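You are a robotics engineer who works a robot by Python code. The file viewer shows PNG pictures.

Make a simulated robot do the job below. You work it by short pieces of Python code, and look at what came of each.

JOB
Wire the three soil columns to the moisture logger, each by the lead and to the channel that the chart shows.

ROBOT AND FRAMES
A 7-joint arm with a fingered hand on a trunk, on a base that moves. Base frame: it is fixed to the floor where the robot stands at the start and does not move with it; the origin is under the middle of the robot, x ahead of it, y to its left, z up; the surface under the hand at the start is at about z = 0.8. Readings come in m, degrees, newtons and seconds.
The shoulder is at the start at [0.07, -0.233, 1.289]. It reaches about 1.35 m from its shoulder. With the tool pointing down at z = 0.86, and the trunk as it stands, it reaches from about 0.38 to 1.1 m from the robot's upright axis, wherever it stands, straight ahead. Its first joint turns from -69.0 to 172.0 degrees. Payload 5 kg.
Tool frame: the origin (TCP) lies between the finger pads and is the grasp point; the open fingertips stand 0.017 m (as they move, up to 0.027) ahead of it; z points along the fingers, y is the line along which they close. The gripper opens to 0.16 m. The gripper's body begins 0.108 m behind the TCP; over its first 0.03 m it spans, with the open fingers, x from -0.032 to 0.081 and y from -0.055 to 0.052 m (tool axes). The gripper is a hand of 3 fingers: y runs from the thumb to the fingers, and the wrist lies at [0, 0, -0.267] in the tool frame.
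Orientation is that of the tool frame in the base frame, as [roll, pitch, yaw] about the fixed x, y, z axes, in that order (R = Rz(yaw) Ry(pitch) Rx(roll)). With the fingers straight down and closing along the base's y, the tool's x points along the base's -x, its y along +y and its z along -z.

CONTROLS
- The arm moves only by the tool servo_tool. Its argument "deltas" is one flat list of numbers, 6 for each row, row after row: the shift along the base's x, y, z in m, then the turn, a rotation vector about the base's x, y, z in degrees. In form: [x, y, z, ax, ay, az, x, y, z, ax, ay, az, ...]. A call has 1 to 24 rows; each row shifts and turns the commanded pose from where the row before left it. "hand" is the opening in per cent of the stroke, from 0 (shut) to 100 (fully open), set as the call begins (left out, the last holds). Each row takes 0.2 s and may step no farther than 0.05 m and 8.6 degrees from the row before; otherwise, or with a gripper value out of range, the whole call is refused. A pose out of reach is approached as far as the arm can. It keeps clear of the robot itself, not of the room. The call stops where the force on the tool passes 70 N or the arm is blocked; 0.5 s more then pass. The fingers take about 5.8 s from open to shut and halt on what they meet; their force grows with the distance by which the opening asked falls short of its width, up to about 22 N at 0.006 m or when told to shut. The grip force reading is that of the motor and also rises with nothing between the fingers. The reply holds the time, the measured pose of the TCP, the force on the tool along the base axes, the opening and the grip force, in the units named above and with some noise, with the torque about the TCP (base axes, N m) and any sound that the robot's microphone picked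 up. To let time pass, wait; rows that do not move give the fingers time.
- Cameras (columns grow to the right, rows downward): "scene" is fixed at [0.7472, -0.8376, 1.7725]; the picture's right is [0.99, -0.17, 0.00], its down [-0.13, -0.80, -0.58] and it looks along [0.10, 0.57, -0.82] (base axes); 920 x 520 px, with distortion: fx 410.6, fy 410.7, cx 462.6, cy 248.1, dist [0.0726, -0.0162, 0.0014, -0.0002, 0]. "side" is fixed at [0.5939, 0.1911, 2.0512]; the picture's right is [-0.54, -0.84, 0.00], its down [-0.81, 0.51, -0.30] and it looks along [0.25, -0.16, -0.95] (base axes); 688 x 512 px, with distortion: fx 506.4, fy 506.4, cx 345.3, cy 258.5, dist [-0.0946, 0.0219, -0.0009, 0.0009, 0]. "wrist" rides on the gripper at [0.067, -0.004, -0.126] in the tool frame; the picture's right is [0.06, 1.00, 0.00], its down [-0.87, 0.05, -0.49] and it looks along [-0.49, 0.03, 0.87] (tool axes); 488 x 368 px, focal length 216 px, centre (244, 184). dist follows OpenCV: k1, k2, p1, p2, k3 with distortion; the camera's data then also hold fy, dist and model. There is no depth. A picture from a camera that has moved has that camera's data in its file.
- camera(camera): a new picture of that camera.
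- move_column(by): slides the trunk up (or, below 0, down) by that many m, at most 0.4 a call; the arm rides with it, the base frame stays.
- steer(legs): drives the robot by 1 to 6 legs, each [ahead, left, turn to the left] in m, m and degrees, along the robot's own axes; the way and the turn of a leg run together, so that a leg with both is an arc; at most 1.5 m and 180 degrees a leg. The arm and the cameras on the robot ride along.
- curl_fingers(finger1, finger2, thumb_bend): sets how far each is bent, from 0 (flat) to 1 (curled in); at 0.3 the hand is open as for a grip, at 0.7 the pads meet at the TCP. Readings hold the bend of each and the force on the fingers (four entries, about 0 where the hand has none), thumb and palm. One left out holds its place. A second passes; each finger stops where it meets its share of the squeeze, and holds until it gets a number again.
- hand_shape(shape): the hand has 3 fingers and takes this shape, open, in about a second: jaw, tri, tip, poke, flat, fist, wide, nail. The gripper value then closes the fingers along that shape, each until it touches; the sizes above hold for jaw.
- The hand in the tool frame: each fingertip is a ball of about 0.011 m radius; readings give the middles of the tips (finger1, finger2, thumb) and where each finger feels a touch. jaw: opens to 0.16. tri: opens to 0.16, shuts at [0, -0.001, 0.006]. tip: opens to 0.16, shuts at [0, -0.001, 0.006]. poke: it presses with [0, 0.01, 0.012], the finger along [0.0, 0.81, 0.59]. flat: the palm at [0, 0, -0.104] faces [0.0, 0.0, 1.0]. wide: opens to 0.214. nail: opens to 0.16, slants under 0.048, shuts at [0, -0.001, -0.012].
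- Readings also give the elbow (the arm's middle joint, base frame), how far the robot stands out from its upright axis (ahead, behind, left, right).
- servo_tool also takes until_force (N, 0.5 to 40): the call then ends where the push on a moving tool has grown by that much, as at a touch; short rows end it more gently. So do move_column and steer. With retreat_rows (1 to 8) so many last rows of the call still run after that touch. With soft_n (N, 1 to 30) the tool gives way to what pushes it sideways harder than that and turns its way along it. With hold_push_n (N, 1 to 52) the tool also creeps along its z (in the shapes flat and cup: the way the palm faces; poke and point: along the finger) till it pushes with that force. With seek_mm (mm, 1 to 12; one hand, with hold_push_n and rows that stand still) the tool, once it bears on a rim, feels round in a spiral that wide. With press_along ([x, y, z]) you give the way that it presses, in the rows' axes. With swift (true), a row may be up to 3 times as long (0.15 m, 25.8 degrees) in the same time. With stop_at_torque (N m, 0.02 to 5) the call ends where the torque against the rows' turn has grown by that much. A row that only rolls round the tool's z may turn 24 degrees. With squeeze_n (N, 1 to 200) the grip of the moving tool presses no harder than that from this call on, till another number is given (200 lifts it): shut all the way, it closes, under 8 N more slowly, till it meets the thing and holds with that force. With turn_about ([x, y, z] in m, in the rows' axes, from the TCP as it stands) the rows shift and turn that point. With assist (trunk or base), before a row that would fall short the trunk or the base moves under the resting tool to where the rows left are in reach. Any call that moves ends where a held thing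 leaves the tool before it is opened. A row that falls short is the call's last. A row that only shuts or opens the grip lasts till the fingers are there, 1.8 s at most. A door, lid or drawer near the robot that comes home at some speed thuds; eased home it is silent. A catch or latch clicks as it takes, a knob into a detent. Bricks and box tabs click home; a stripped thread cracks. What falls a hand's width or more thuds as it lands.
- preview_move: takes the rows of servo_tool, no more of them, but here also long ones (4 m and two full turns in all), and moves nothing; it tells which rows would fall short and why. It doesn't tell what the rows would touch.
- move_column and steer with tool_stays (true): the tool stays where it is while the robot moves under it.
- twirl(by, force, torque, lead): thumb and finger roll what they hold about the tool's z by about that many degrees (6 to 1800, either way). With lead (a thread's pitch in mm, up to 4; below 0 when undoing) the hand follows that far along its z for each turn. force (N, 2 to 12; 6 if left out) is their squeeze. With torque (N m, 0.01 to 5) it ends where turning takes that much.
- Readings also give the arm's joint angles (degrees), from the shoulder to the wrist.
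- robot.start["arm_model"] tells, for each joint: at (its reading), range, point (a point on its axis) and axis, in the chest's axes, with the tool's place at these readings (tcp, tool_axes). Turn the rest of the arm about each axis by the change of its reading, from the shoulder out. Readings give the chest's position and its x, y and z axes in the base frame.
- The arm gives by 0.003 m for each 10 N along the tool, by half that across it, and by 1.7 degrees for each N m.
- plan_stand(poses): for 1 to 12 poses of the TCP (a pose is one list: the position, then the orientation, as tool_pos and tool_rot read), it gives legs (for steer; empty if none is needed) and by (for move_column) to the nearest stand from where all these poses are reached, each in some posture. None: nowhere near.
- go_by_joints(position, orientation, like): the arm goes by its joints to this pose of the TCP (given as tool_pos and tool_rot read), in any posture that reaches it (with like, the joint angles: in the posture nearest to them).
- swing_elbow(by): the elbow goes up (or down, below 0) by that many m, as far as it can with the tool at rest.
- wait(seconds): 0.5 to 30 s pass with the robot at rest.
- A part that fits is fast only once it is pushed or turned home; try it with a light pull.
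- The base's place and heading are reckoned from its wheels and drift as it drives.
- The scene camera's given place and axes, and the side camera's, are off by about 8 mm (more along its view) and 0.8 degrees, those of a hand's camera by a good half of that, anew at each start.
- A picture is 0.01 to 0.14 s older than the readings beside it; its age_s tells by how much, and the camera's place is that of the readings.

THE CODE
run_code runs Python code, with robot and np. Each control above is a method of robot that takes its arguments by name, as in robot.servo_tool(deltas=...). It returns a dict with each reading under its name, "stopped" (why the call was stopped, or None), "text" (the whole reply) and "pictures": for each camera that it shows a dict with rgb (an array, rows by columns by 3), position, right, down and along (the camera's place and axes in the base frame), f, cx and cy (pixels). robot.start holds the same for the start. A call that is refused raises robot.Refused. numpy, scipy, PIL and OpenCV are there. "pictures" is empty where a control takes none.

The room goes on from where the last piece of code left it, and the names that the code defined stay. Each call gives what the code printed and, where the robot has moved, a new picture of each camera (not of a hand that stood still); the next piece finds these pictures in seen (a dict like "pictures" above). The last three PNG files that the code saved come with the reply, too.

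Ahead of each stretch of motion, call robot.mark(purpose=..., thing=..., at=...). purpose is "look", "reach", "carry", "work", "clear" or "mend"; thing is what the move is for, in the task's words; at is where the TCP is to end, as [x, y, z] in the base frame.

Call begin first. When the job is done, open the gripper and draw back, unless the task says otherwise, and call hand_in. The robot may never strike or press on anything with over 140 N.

Request:
begin()

```text
The code runs in /workdir/runs/start0.
clock: 0.0
tool_pos: [0.6086, -0.3555, 1.1492]
tool_rot: [179.9, -0.1, 179.9]
contact_force: [0.3, -0.5, 0.4]
torque: [-0.01, 0.03, 0.01]
finger_gap: 0.16
grip_force: 0.1
shape: jaw
bend: [0.3, 0.3, 0.3]
finger forces: [0.1, 0.0, 0.0, 0.1, 0.0, 0.0]
fingertips: [[0.0153, 0.0905, 0.0069], [-0.0156, 0.0897, 0.0066], [-0.0001, -0.0921, 0.0047]]
joint angles: [-23.7, 138.0, 27.6, 124.2, -58.8, 31.2, 65.0]
elbow: [0.2713, -0.5961, 1.6666]
trunk travel left (down, up): [-0.679, 0.261]
robot x, y, heading: [0.0005, 0.0019, -0.0]
stands out: [0.671, 0.28, 0.28, 0.702]
chest position: [0.0034, -0.006, 1.2878]
chest axes: [[1.0, 0.0, -0.0032], [0.0, 1.0, 0.0045], [0.0032, -0.0045, 1.0]]
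at 0 s; pictures: scene, wrist, side
```

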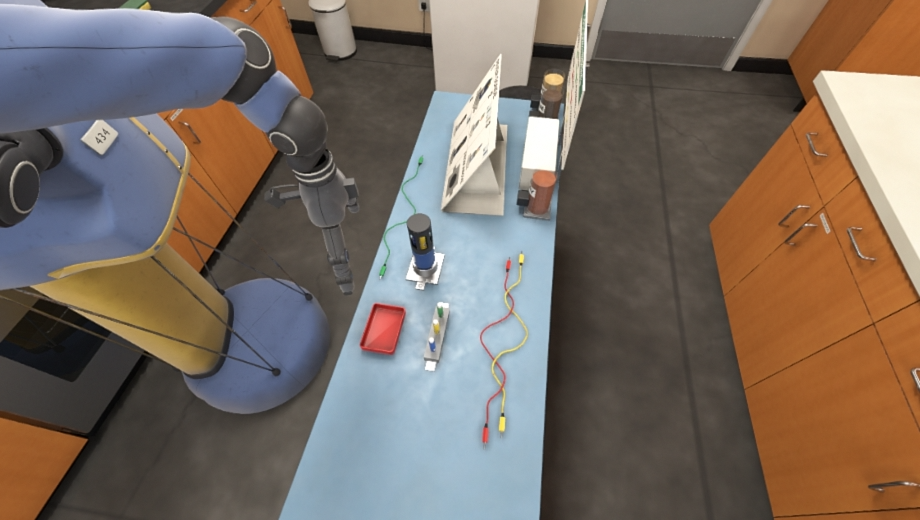

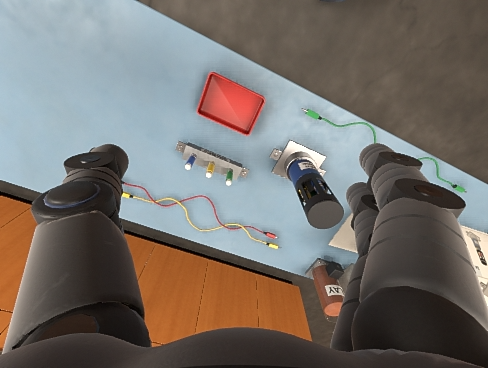

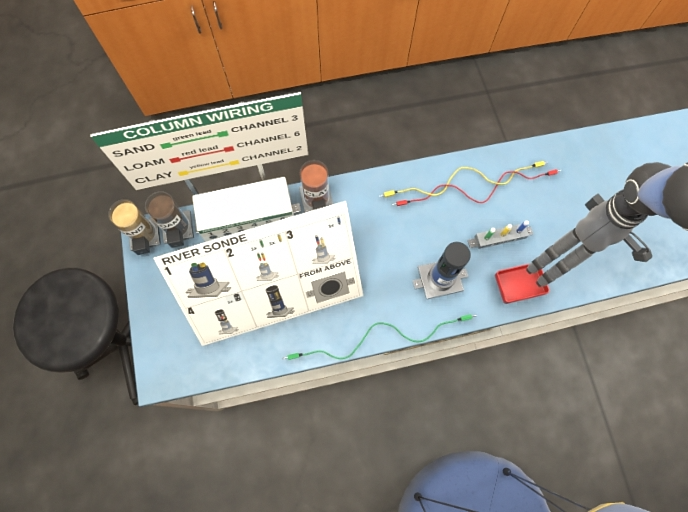

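```python
from PIL import Image
import cv2
print(robot.start.keys())
P=robot.start['pictures']
for k,v in P.items():
    print(k,{a:b for a,b in v.items() if a!='rgb'})
def crop(p,box,s,name):
    im=Image.fromarray(np.asarray(p['rgb']).astype('uint8')).crop(box)
    im=im.resize((int(im.width*s),int(im.height*s)),Image.LANCZOS); im.save(name)
crop(P['side'],(80,80,380,360),4,'a.png')
crop(P['scene'],(410,0,630,240),5,'b.png')
crop(P['side'],(270,140,600,380),4,'c.png')
print(robot.start['arm_model'])
```

```text
dict_keys(['stopped', 'text', 'clock', 'tool_pos', 'tool_rot', 'contact_force', 'torque', 'finger_gap', 'grip_force', 'shape', 'bend', 'finger forces', 'fingertips', 'joint angles', 'elbow', 'trunk travel left (down, up)', 'robot x, y, heading', 'stands out', 'chest position', 'chest axes', 'pictures', 'arm_model'])
scene {'position': array([ 0.7472, -0.8376,  1.7725]), 'right': array([ 0.9863, -0.165 ,  0.    ]), 'down': array([-0.1345, -0.8041, -0.5791]), 'along': array([ 0.0955,  0.5712, -0.8153]), 'f': 410.6, 'cx': 462.6, 'cy': 248.1, 'fy': 410.7, 'dist': array([ 0.0726, -0.0162,  0.0014, -0.0002,  0.    ]), 'model': 'radial', 'age_s': 0.05}
wrist {'position': array([ 0.5412, -0.3613,  1.2754]), 'right': array([-0.0613,  0.9981,  0.0021]), 'down': array([0.8697, 0.0524, 0.4906]), 'along': array([ 0.4897,  0.0319, -0.8714]), 'f': 215.5, 'cx': 244.0, 'cy': 184.0, 'age_s': 0.045}
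side {'position': array([0.5939, 0.1911, 2.0512]), 'right': array([-0.5367, -0.8438,  0.    ]), 'down': array([-0.8051,  0.512 , -0.2994]), 'along': array([ 0.2526, -0.1607, -0.9541]), 'f': 506.4, 'cx': 345.3, 'cy': 258.5, 'fy': 506.4, 'dist': array([-0.0946,  0.0219, -0.0009,  0.0009,  0.    ]), 'model': 'radial', 'age_s': 0.039}
{'at': [-23.72, 138.01, 27.55, 124.21, -58.85, 31.22, 65.01], 'range': [[-66.0, 170.0], [-23.0, 147.0], [-147.0, 147.0], [2.0, 144.0], [-84.0, 84.0], [-115.0, 115.0], [-172.0, 172.0]], 'point': [[0.0659, -0.1395, 0.0014], [0.0659, -0.2274, 0.0018], [0.1159, -0.3396, 0.1171], [0.2679, -0.5884, 0.3835], [0.5547, -0.3226, 0.2148], [0.5994, -0.3439, 0.1347], [0.5997, -0.3443, 0.0797]], 'axis': [[0.0, -1.0, 0.0045], [-0.9168, 0.0018, 0.3993], [0.2968, -0.6659, 0.6845], [-0.1873, 0.6623, 0.7255], [0.772, -0.3575, 0.5256], [0.423, 0.9061, -0.0049], [0.0057, -0.0081, -1.0]], 'slides': [False, False, False, False, False, False, False], 'tcp': [0.6009, -0.346, -0.132], 'tool_axes': [[-1.0, 0.0006, -0.0057], [0.0006, 1.0, -0.0081], [0.0057, -0.0081, -1.0]]}
at 0 s; pictures: a.png, b.png, c.png
```

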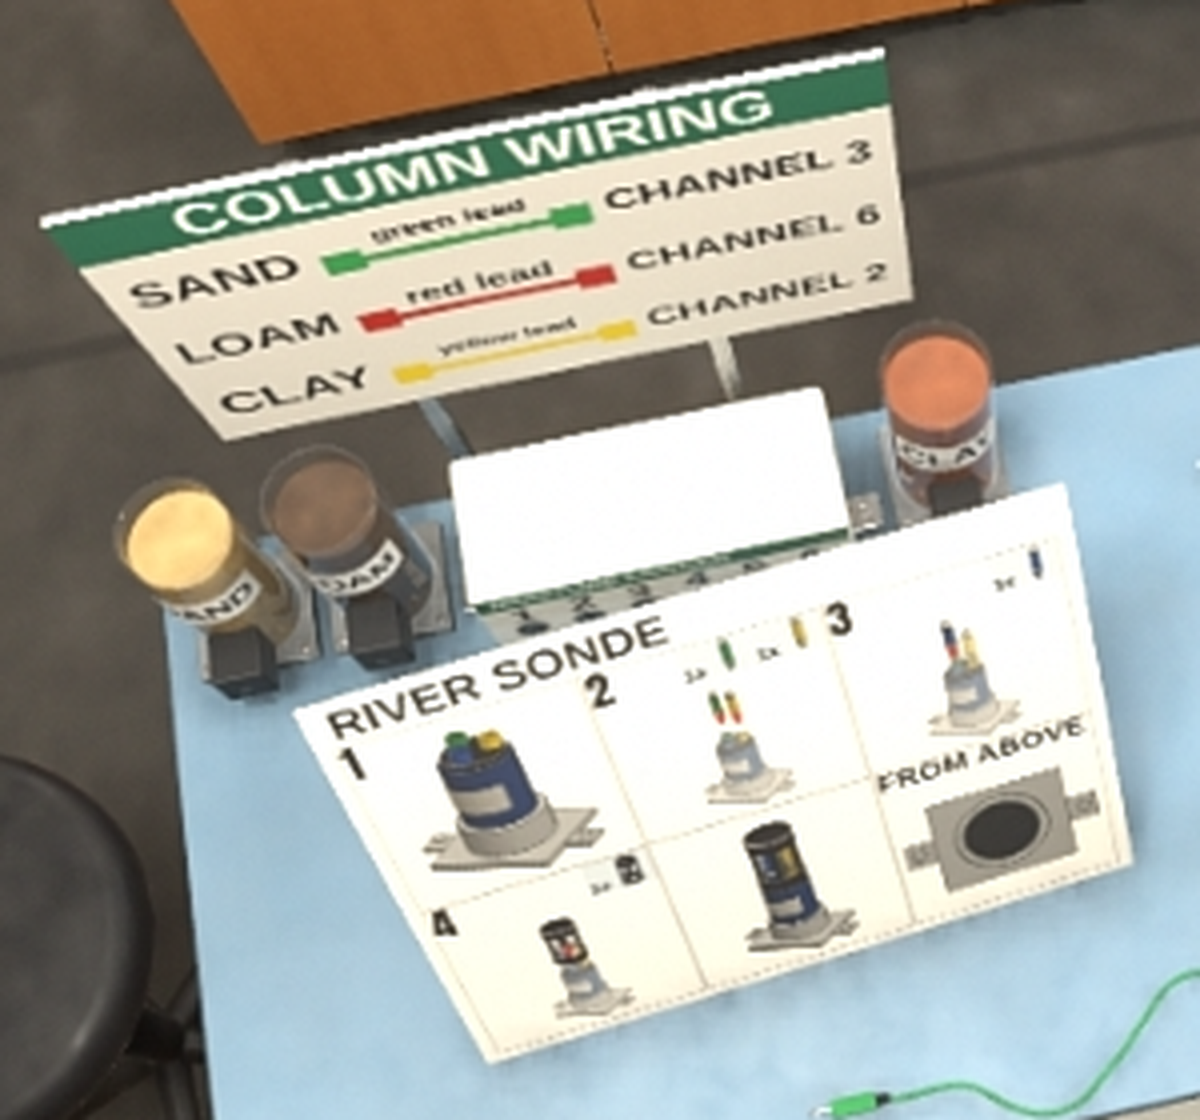

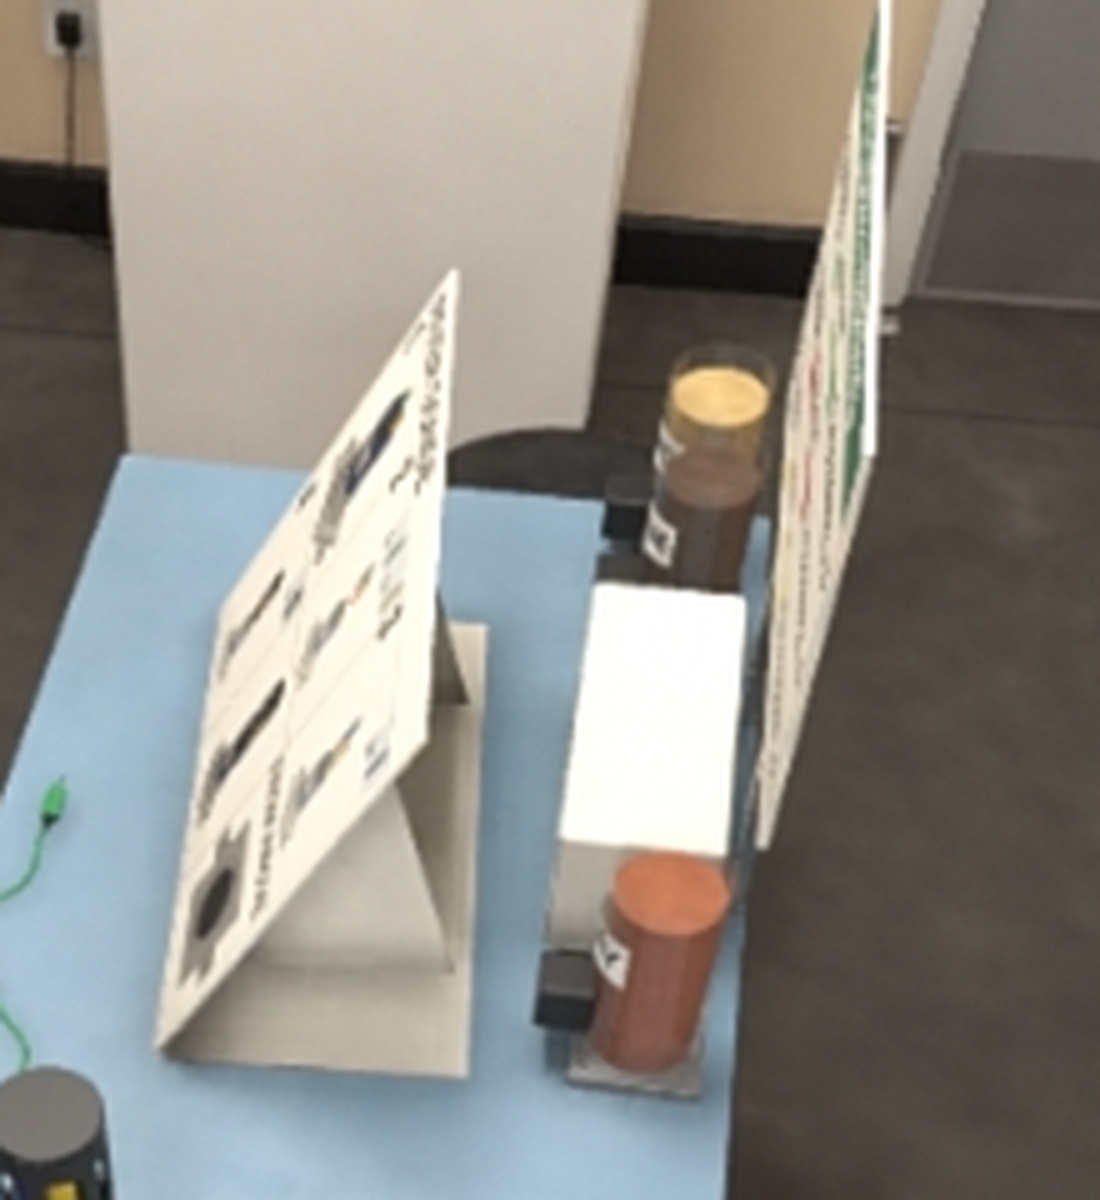

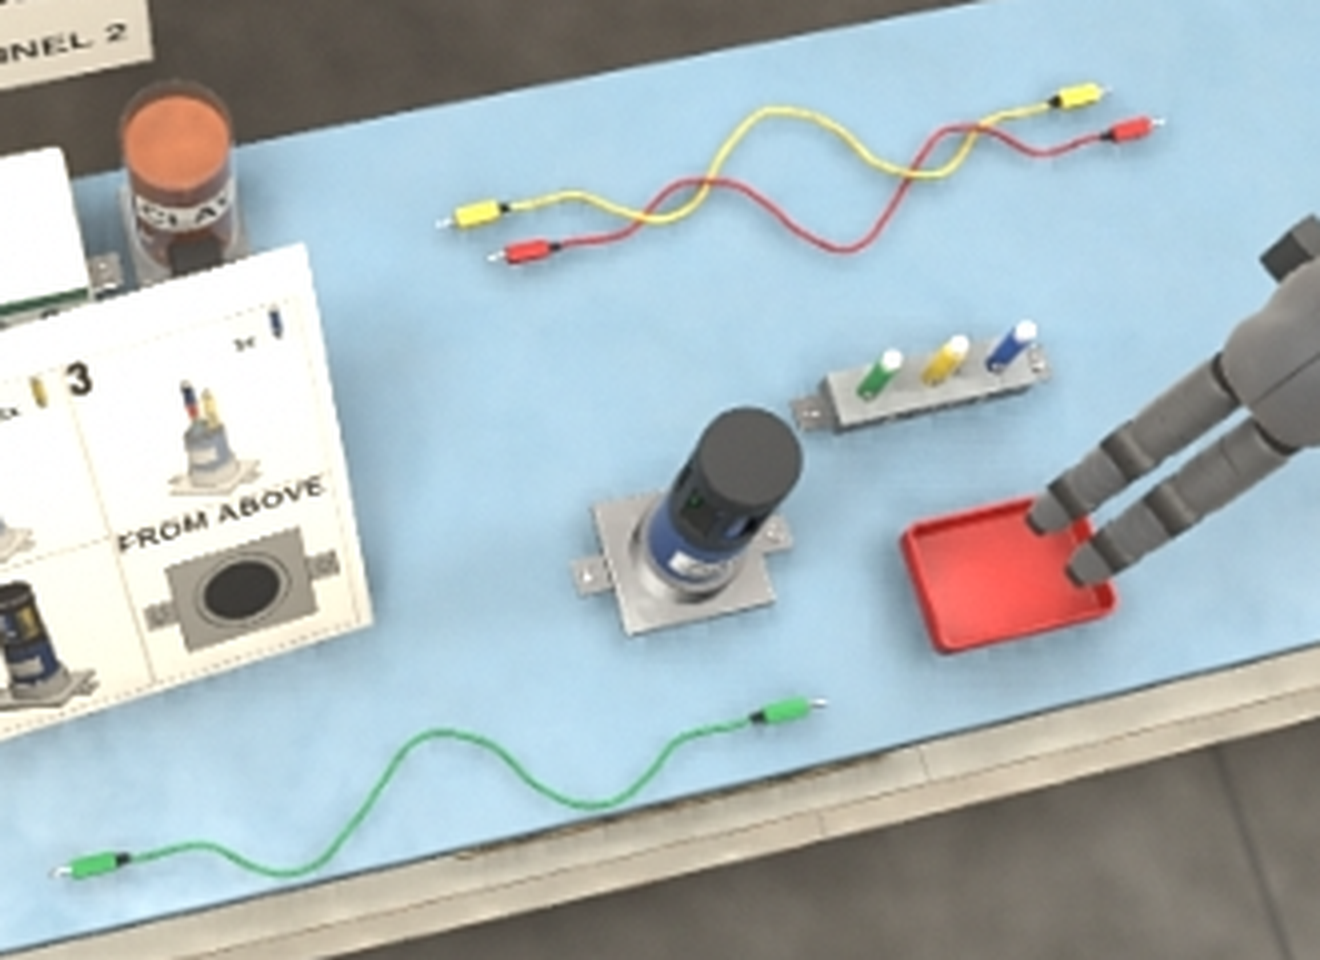

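```python
from scipy.spatial.transform import Rotation as Rot
np.set_printoptions(precision=4,suppress=True,linewidth=150)
def K(p): return np.array([[p['f'],0,p['cx']],[0,p.get('fy',p['f']),p['cy']],[0,0,1.]])
def RC(p): return np.array([p['right'],p['down'],p['along']]).T
def ray(p,uv):
    d=np.array(p.get('dist',np.zeros(5)),float)
    x=cv2.undistortPoints(np.array([[uv]],float),K(p),d)[0,0]
    v=RC(p)@np.array([x[0],x[1],1]); return np.array(p['position']),v/np.linalg.norm(v)
def onz(p,uv,z):
    o,v=ray(p,uv); return o+v*(z-o[2])/v[2]
def proj(p,X):
    X=np.atleast_2d(X).astype(float); Xc=(X-p['position'])@RC(p)
    return cv2.projectPoints(Xc,np.zeros(3),np.zeros(3),K(p),np.array(p.get('dist',np.zeros(5)),float))[0][:,0]
def tri(*obs):
    A=np.zeros((3,3));b=np.zeros(3);rs=[]
    for p,uv in obs:
        o,v=ray(p,uv);M=np.eye(3)-np.outer(v,v);A+=M;b+=M@o;rs.append((o,M))
    X=np.linalg.solve(A,b); return X,[round(float(np.linalg.norm(M@(X-o))),4) for o,M in rs]
def avg(cam,n=8):
    ims=[]
    for i in range(n):
        p=robot.camera(camera=cam)['pictures'][cam]; ims.append(np.asarray(p['rgb']).astype(float))
    p=dict(p); p['rgb']=np.mean(ims,0); return p
S0=avg('scene'); D0=avg('side'); W0=avg('wrist')
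from PIL import ImageDraw
def crop(p,box,s,name,step=None,pts=None,gamma=1.0):
    a=np.asarray(p['rgb']).astype(float); a=255*(a/255)**gamma
    im=Image.fromarray(a.clip(0,255).astype('uint8')).crop(box)
    im=im.resize((int(im.width*s),int(im.height*s)),Image.BICUBIC)
    d=ImageDraw.Draw(im)
    if step:
        for u in range((box[0]//step+1)*step,box[2],step):
            x=(u+.5-box[0])*s; d.line([x,0,x,8],fill=(255,0,255)); d.text((x+2,8),str(u),fill=(255,0,255))
            for v in range((box[1]//step+1)*step,box[3],step):
                y=(v+.5-box[1])*s; d.ellipse([x-1,y-1,x+1,y+1],fill=(255,0,255))
        for v in range((box[1]//step+1)*step,box[3],step):
            y=(v+.5-box[1])*s; d.line([0,y,8,y],fill=(255,0,255)); d.text((10,y-4),str(v),fill=(255,0,255))
    if pts is not None:
        for u,v in pts:
            x=(u+.5-box[0])*s;y=(v+.5-box[1])*s; d.line([x-5,y,x+5,y],fill=(0,255,255)); d.line([x,y-5,x,y+5],fill=(0,255,255))
    im.save(name)
crop(D0,(100,150,350,280),6,'a.png',10,gamma=0.8)
crop(S0,(490,60,590,230),8,'b.png',10,gamma=0.8)
crop(S0,(350,140,550,460),4,'c.png',20)
```

```text
at 0 s; pictures: a.png, b.png, c.png
```

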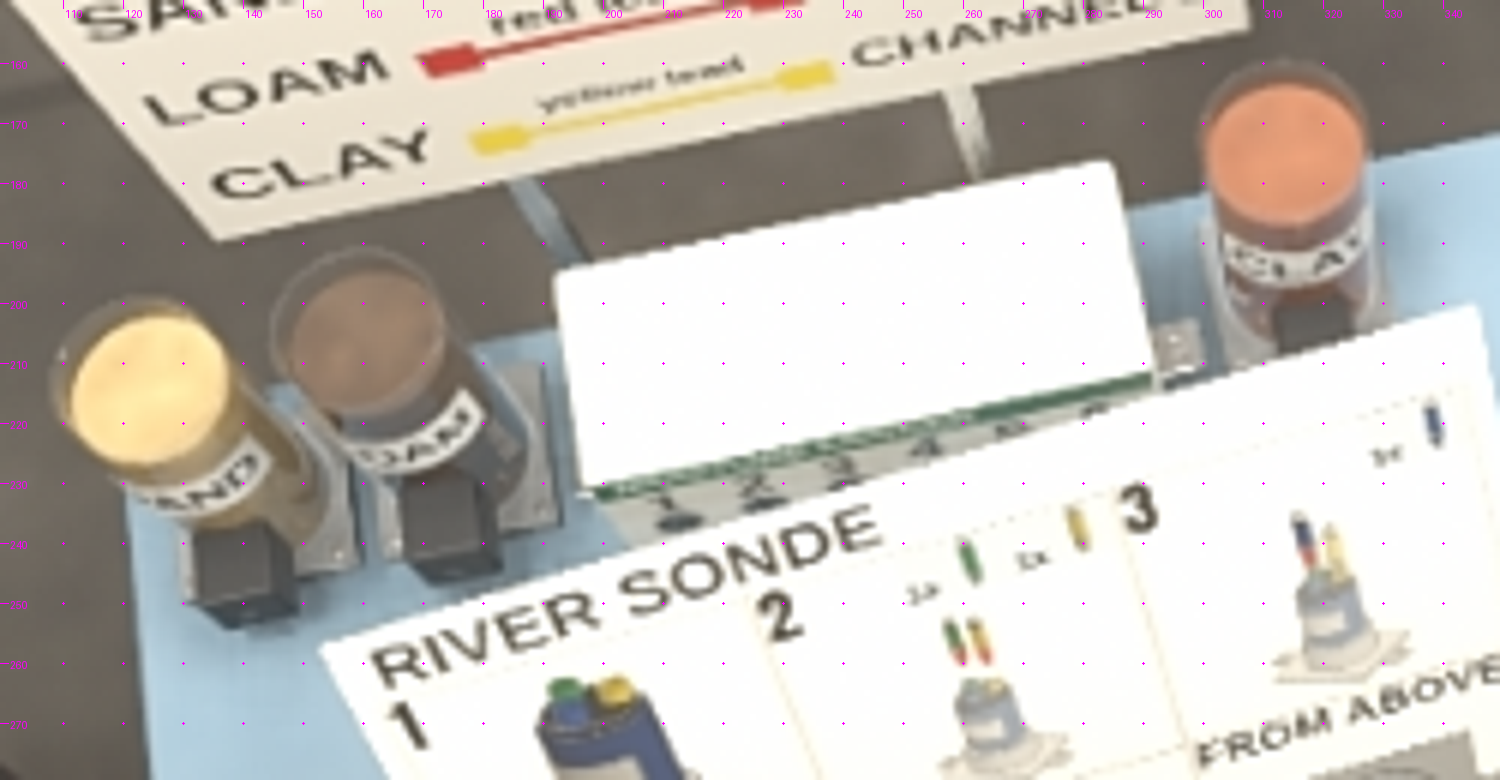

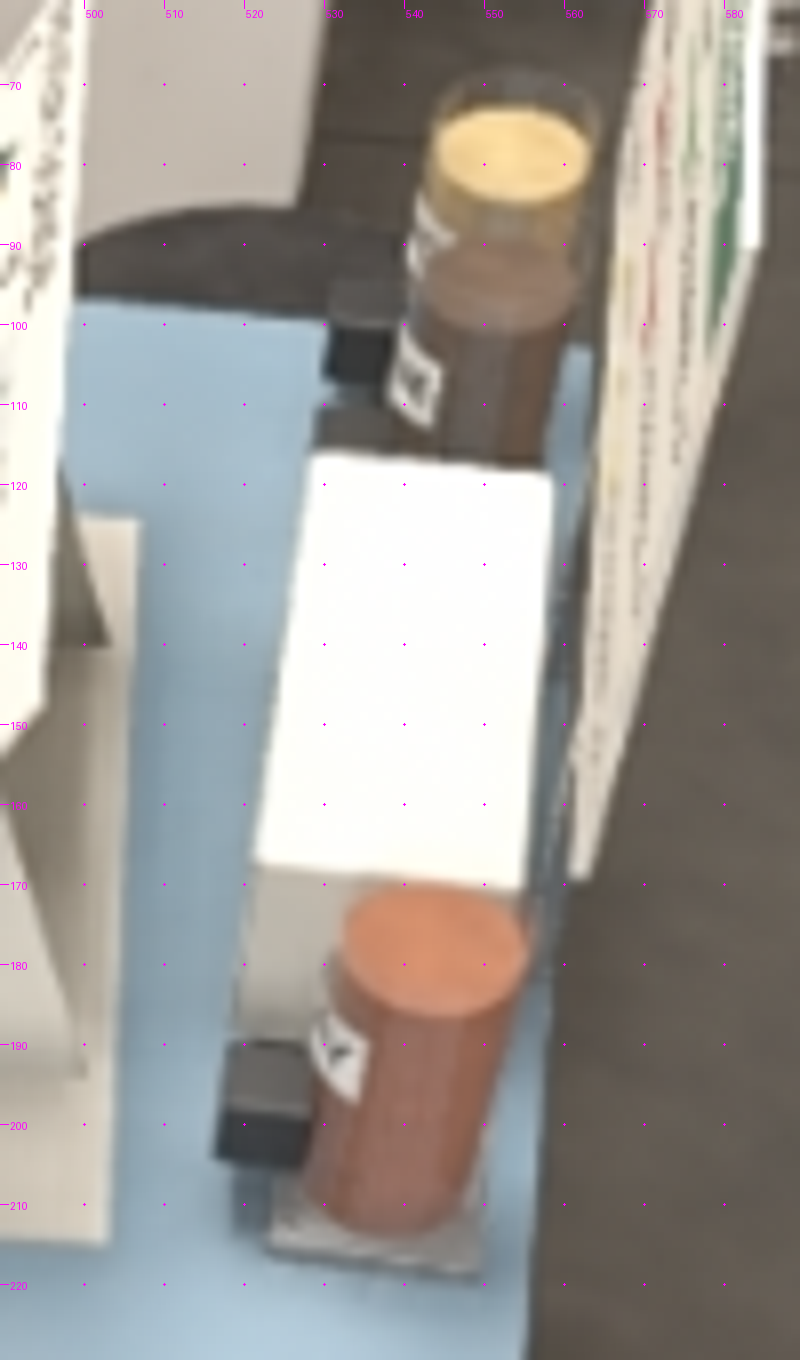

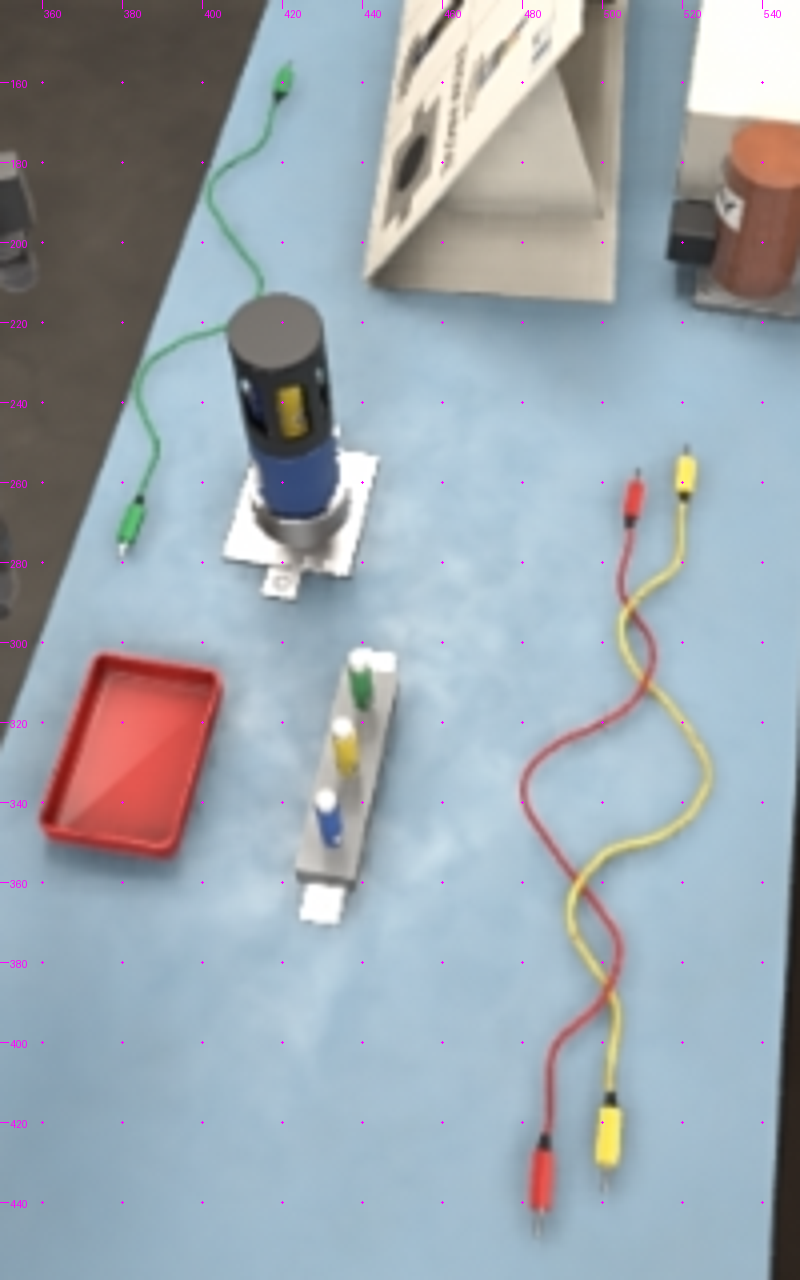

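```python
pairs={
'logger top FL':((528.5,116),(196,231.5)),
'logger top FR':((521.3,167),(291.5,211)),
'logger top BL':((558.5,118.5),(191.5,194.5)),
'logger top BR':((555,170.5),(284.5,176)),
'clay top':((544,178),(313.7,175)),
'sand top':((553.3,78.7),(124.5,214)),
'loam top':((552,95),(160.5,206.5)),
'sign top L':((501,54),(153,257)),
'sign top R':((495,147),(345.5,200.5)),
'sign bot R':((441.5,209),(363,295.5)),
'sign bot L':((454,121),(203.5,345.5)),
'green A':((420.3,159.5),(293,355.7)),
'green B':((382,270),(466,317.5)),
'red A':((507.7,264),(401.5,202.3)),
'red B':((484.7,434.5),(553,171.7)),
'yel A':((520.7,258),(389,193)),
'yel B':((501.5,423.5),(539.5,163.5)),
'sonde top':((418.7,222),(457.3,253.5)),
'table FL':((434.5,91),(139,405)),
'chart bot R':((562,169),(308,154)),
'chart top R':((584,90),(301,92)),
}
for k,(a,b) in pairs.items(): print(k,*tri((S0,a),(D0,b)))
for k,a in {'signbase BR':(503,215),'signbase BL':(507,124.5),'signbase FR':(442,211),'tb1':(563,103),'tb2':(541,500),'tf1':(434.5,91),'tf2':(285,505)}.items(): print(k,onz(S0,a,0.8))
crop(W0,(100,60,488,340),4,'a.png',20)
crop(S0,(420,40,540,230),7,'b.png',10)
crop(D0,(80,80,320,200),6,'c.png')
```

```text
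logger top FL [1.1535 0.2682 0.9023] [0.0015, 0.0015]
logger top FR [1.0743 0.0429 0.8977] [0.0003, 0.0003]
logger top BL [1.245  0.2324 0.907 ] [0.0012, 0.0012]
logger top BR [1.1675 0.0093 0.8988] [0.0019, 0.0019]
clay top [ 1.113  -0.0469  0.933 ] [0.0008, 0.0008]
sand top [1.2669 0.3924 0.9457] [0.0013, 0.0013]
loam top [1.2385 0.3095 0.9423] [0.0015, 0.0015]
sign top L [1.0677 0.3585 1.0721] [0.0004, 0.0004]
sign top R [ 0.9634 -0.0444  1.0655] [0.0001, 0.0001]
sign bot R [ 0.8188 -0.0037  0.806 ] [0.0017, 0.0017]
sign bot L [0.9205 0.3967 0.8156] [0.0015, 0.0015]
green A [0.7805 0.2225 0.8106] [0.001, 0.001]
green B [ 0.629  -0.1925  0.7998] [0.0021, 0.0021]
red A [ 0.9775 -0.2319  0.8005] [0.0, 0.0]
red B [ 0.8289 -0.6513  0.7891] [0.0014, 0.0014]
yel A [ 1.0182 -0.2186  0.8012] [0.0003, 0.0003]
yel B [ 0.8701 -0.6354  0.788 ] [0.001, 0.001]
sonde top [ 0.7482 -0.2002  0.9976] [0.0023, 0.0023]
table FL [0.8771 0.6014 0.8065] [0.0007, 0.0007]
chart bot R [ 1.1534 -0.057   0.9693] [0.0024, 0.0024]
chart top R [ 1.1528 -0.0604  1.213 ] [0.0019, 0.0019]
signbase BR [ 1.0044 -0.0535  0.8   ]
signbase BL [1.1134 0.3652 0.8   ]
signbase FR [ 0.8214 -0.0065  0.8   ]
tb1 [1.3517 0.4514 0.8   ]
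tb2 [ 0.9136 -0.7865  0.8   ]
tf1 [0.8772 0.6108 0.8   ]
tf2 [ 0.4155 -0.708   0.8   ]
at 0 s; pictures: a.png, b.png, c.png
```

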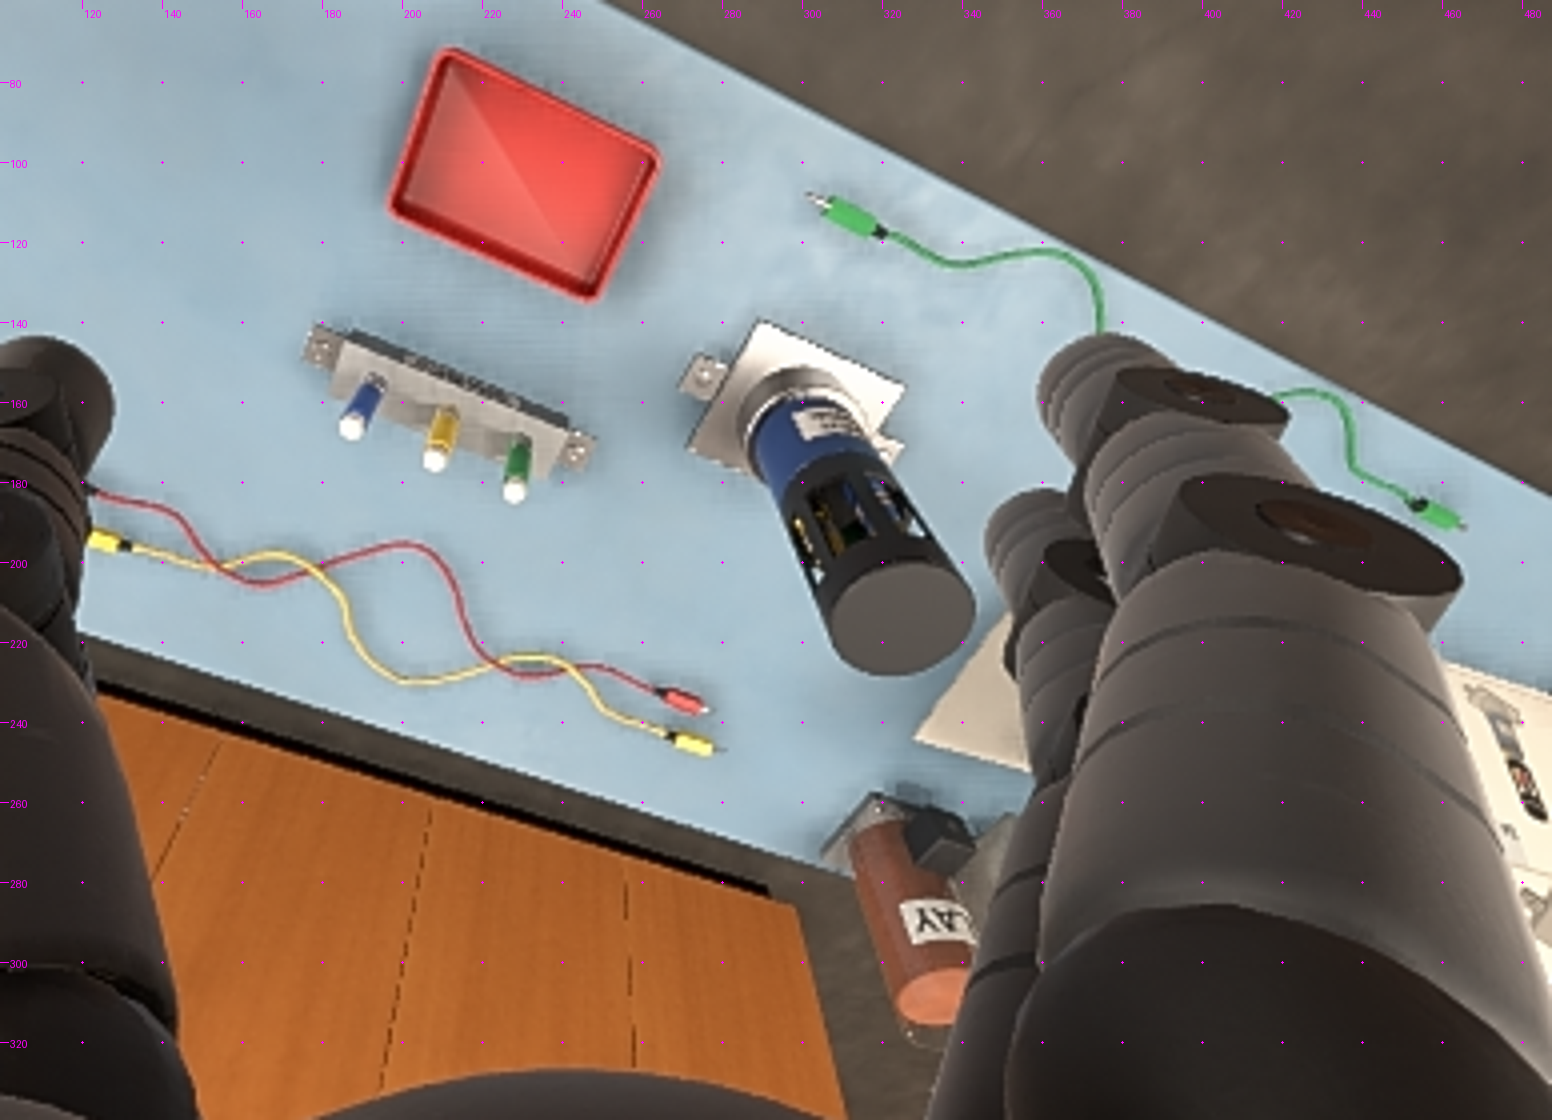

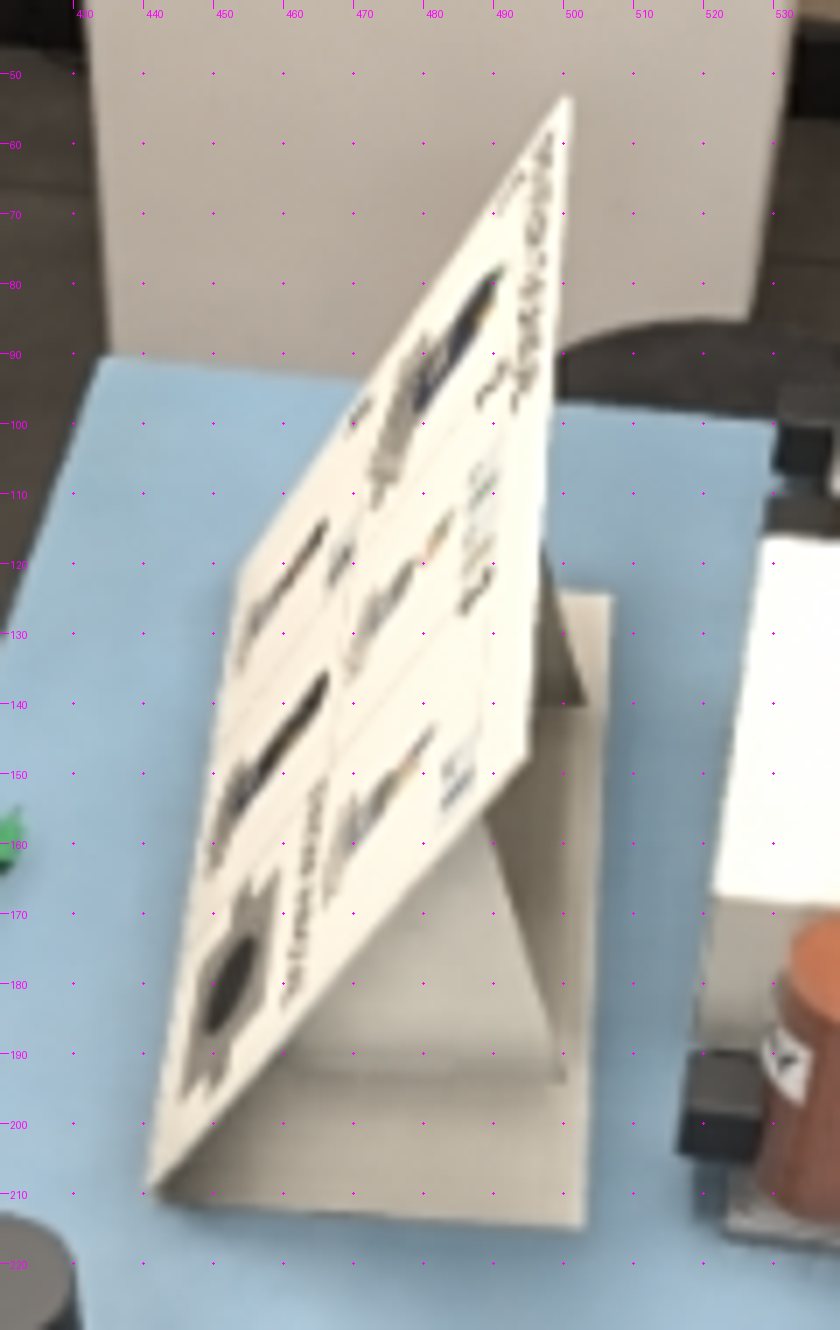

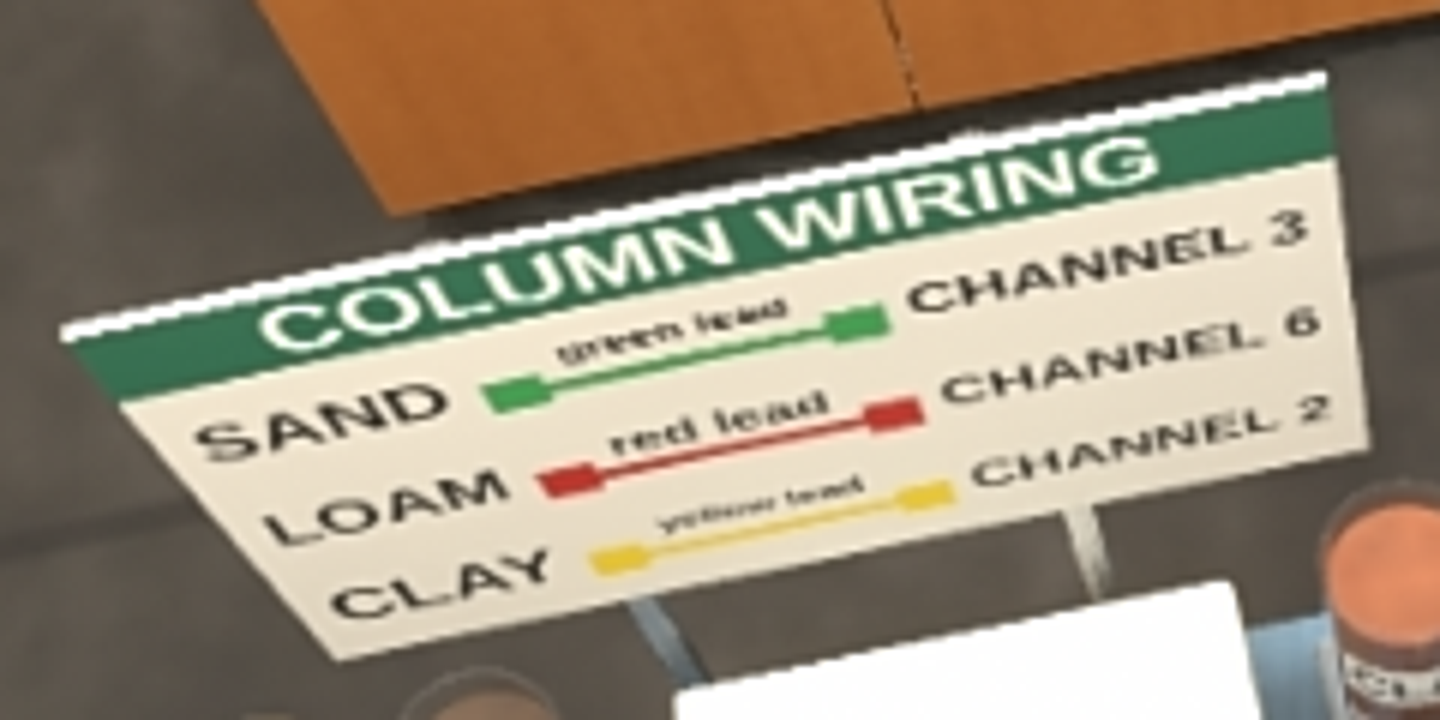

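```python
st=robot.start
def Rof(r): return Rot.from_euler('xyz',r['tool_rot'],degrees=True).as_matrix()
def T2B(r,x): return np.array(r['tool_pos'])+np.atleast_2d(x)@Rof(r).T
pts=T2B(st,st['fingertips']+[[0,0,0],[0,0,-.108],[0,0,-.167],[0,0,-.2],[0,0,-.267],[.067,-.004,-.126],[.1,0,-.15]])
crop(S0,(200,10,400,310),4.5,'a.png',20,proj(S0,pts),gamma=0.7)
crop(D0,(510,150,688,310),7,'b.png',20,proj(D0,pts),gamma=0.7)
crop(W0,(290,95,340,130),20,'c.png',10)
print(proj(W0,pts[:4]))
```

```text
[[382.2273 162.0421]
 [365.5984 200.5326]
 [108.9181 168.687 ]
 [246.0959 179.4961]]
at 0 s; pictures: a.png, b.png, c.png
```

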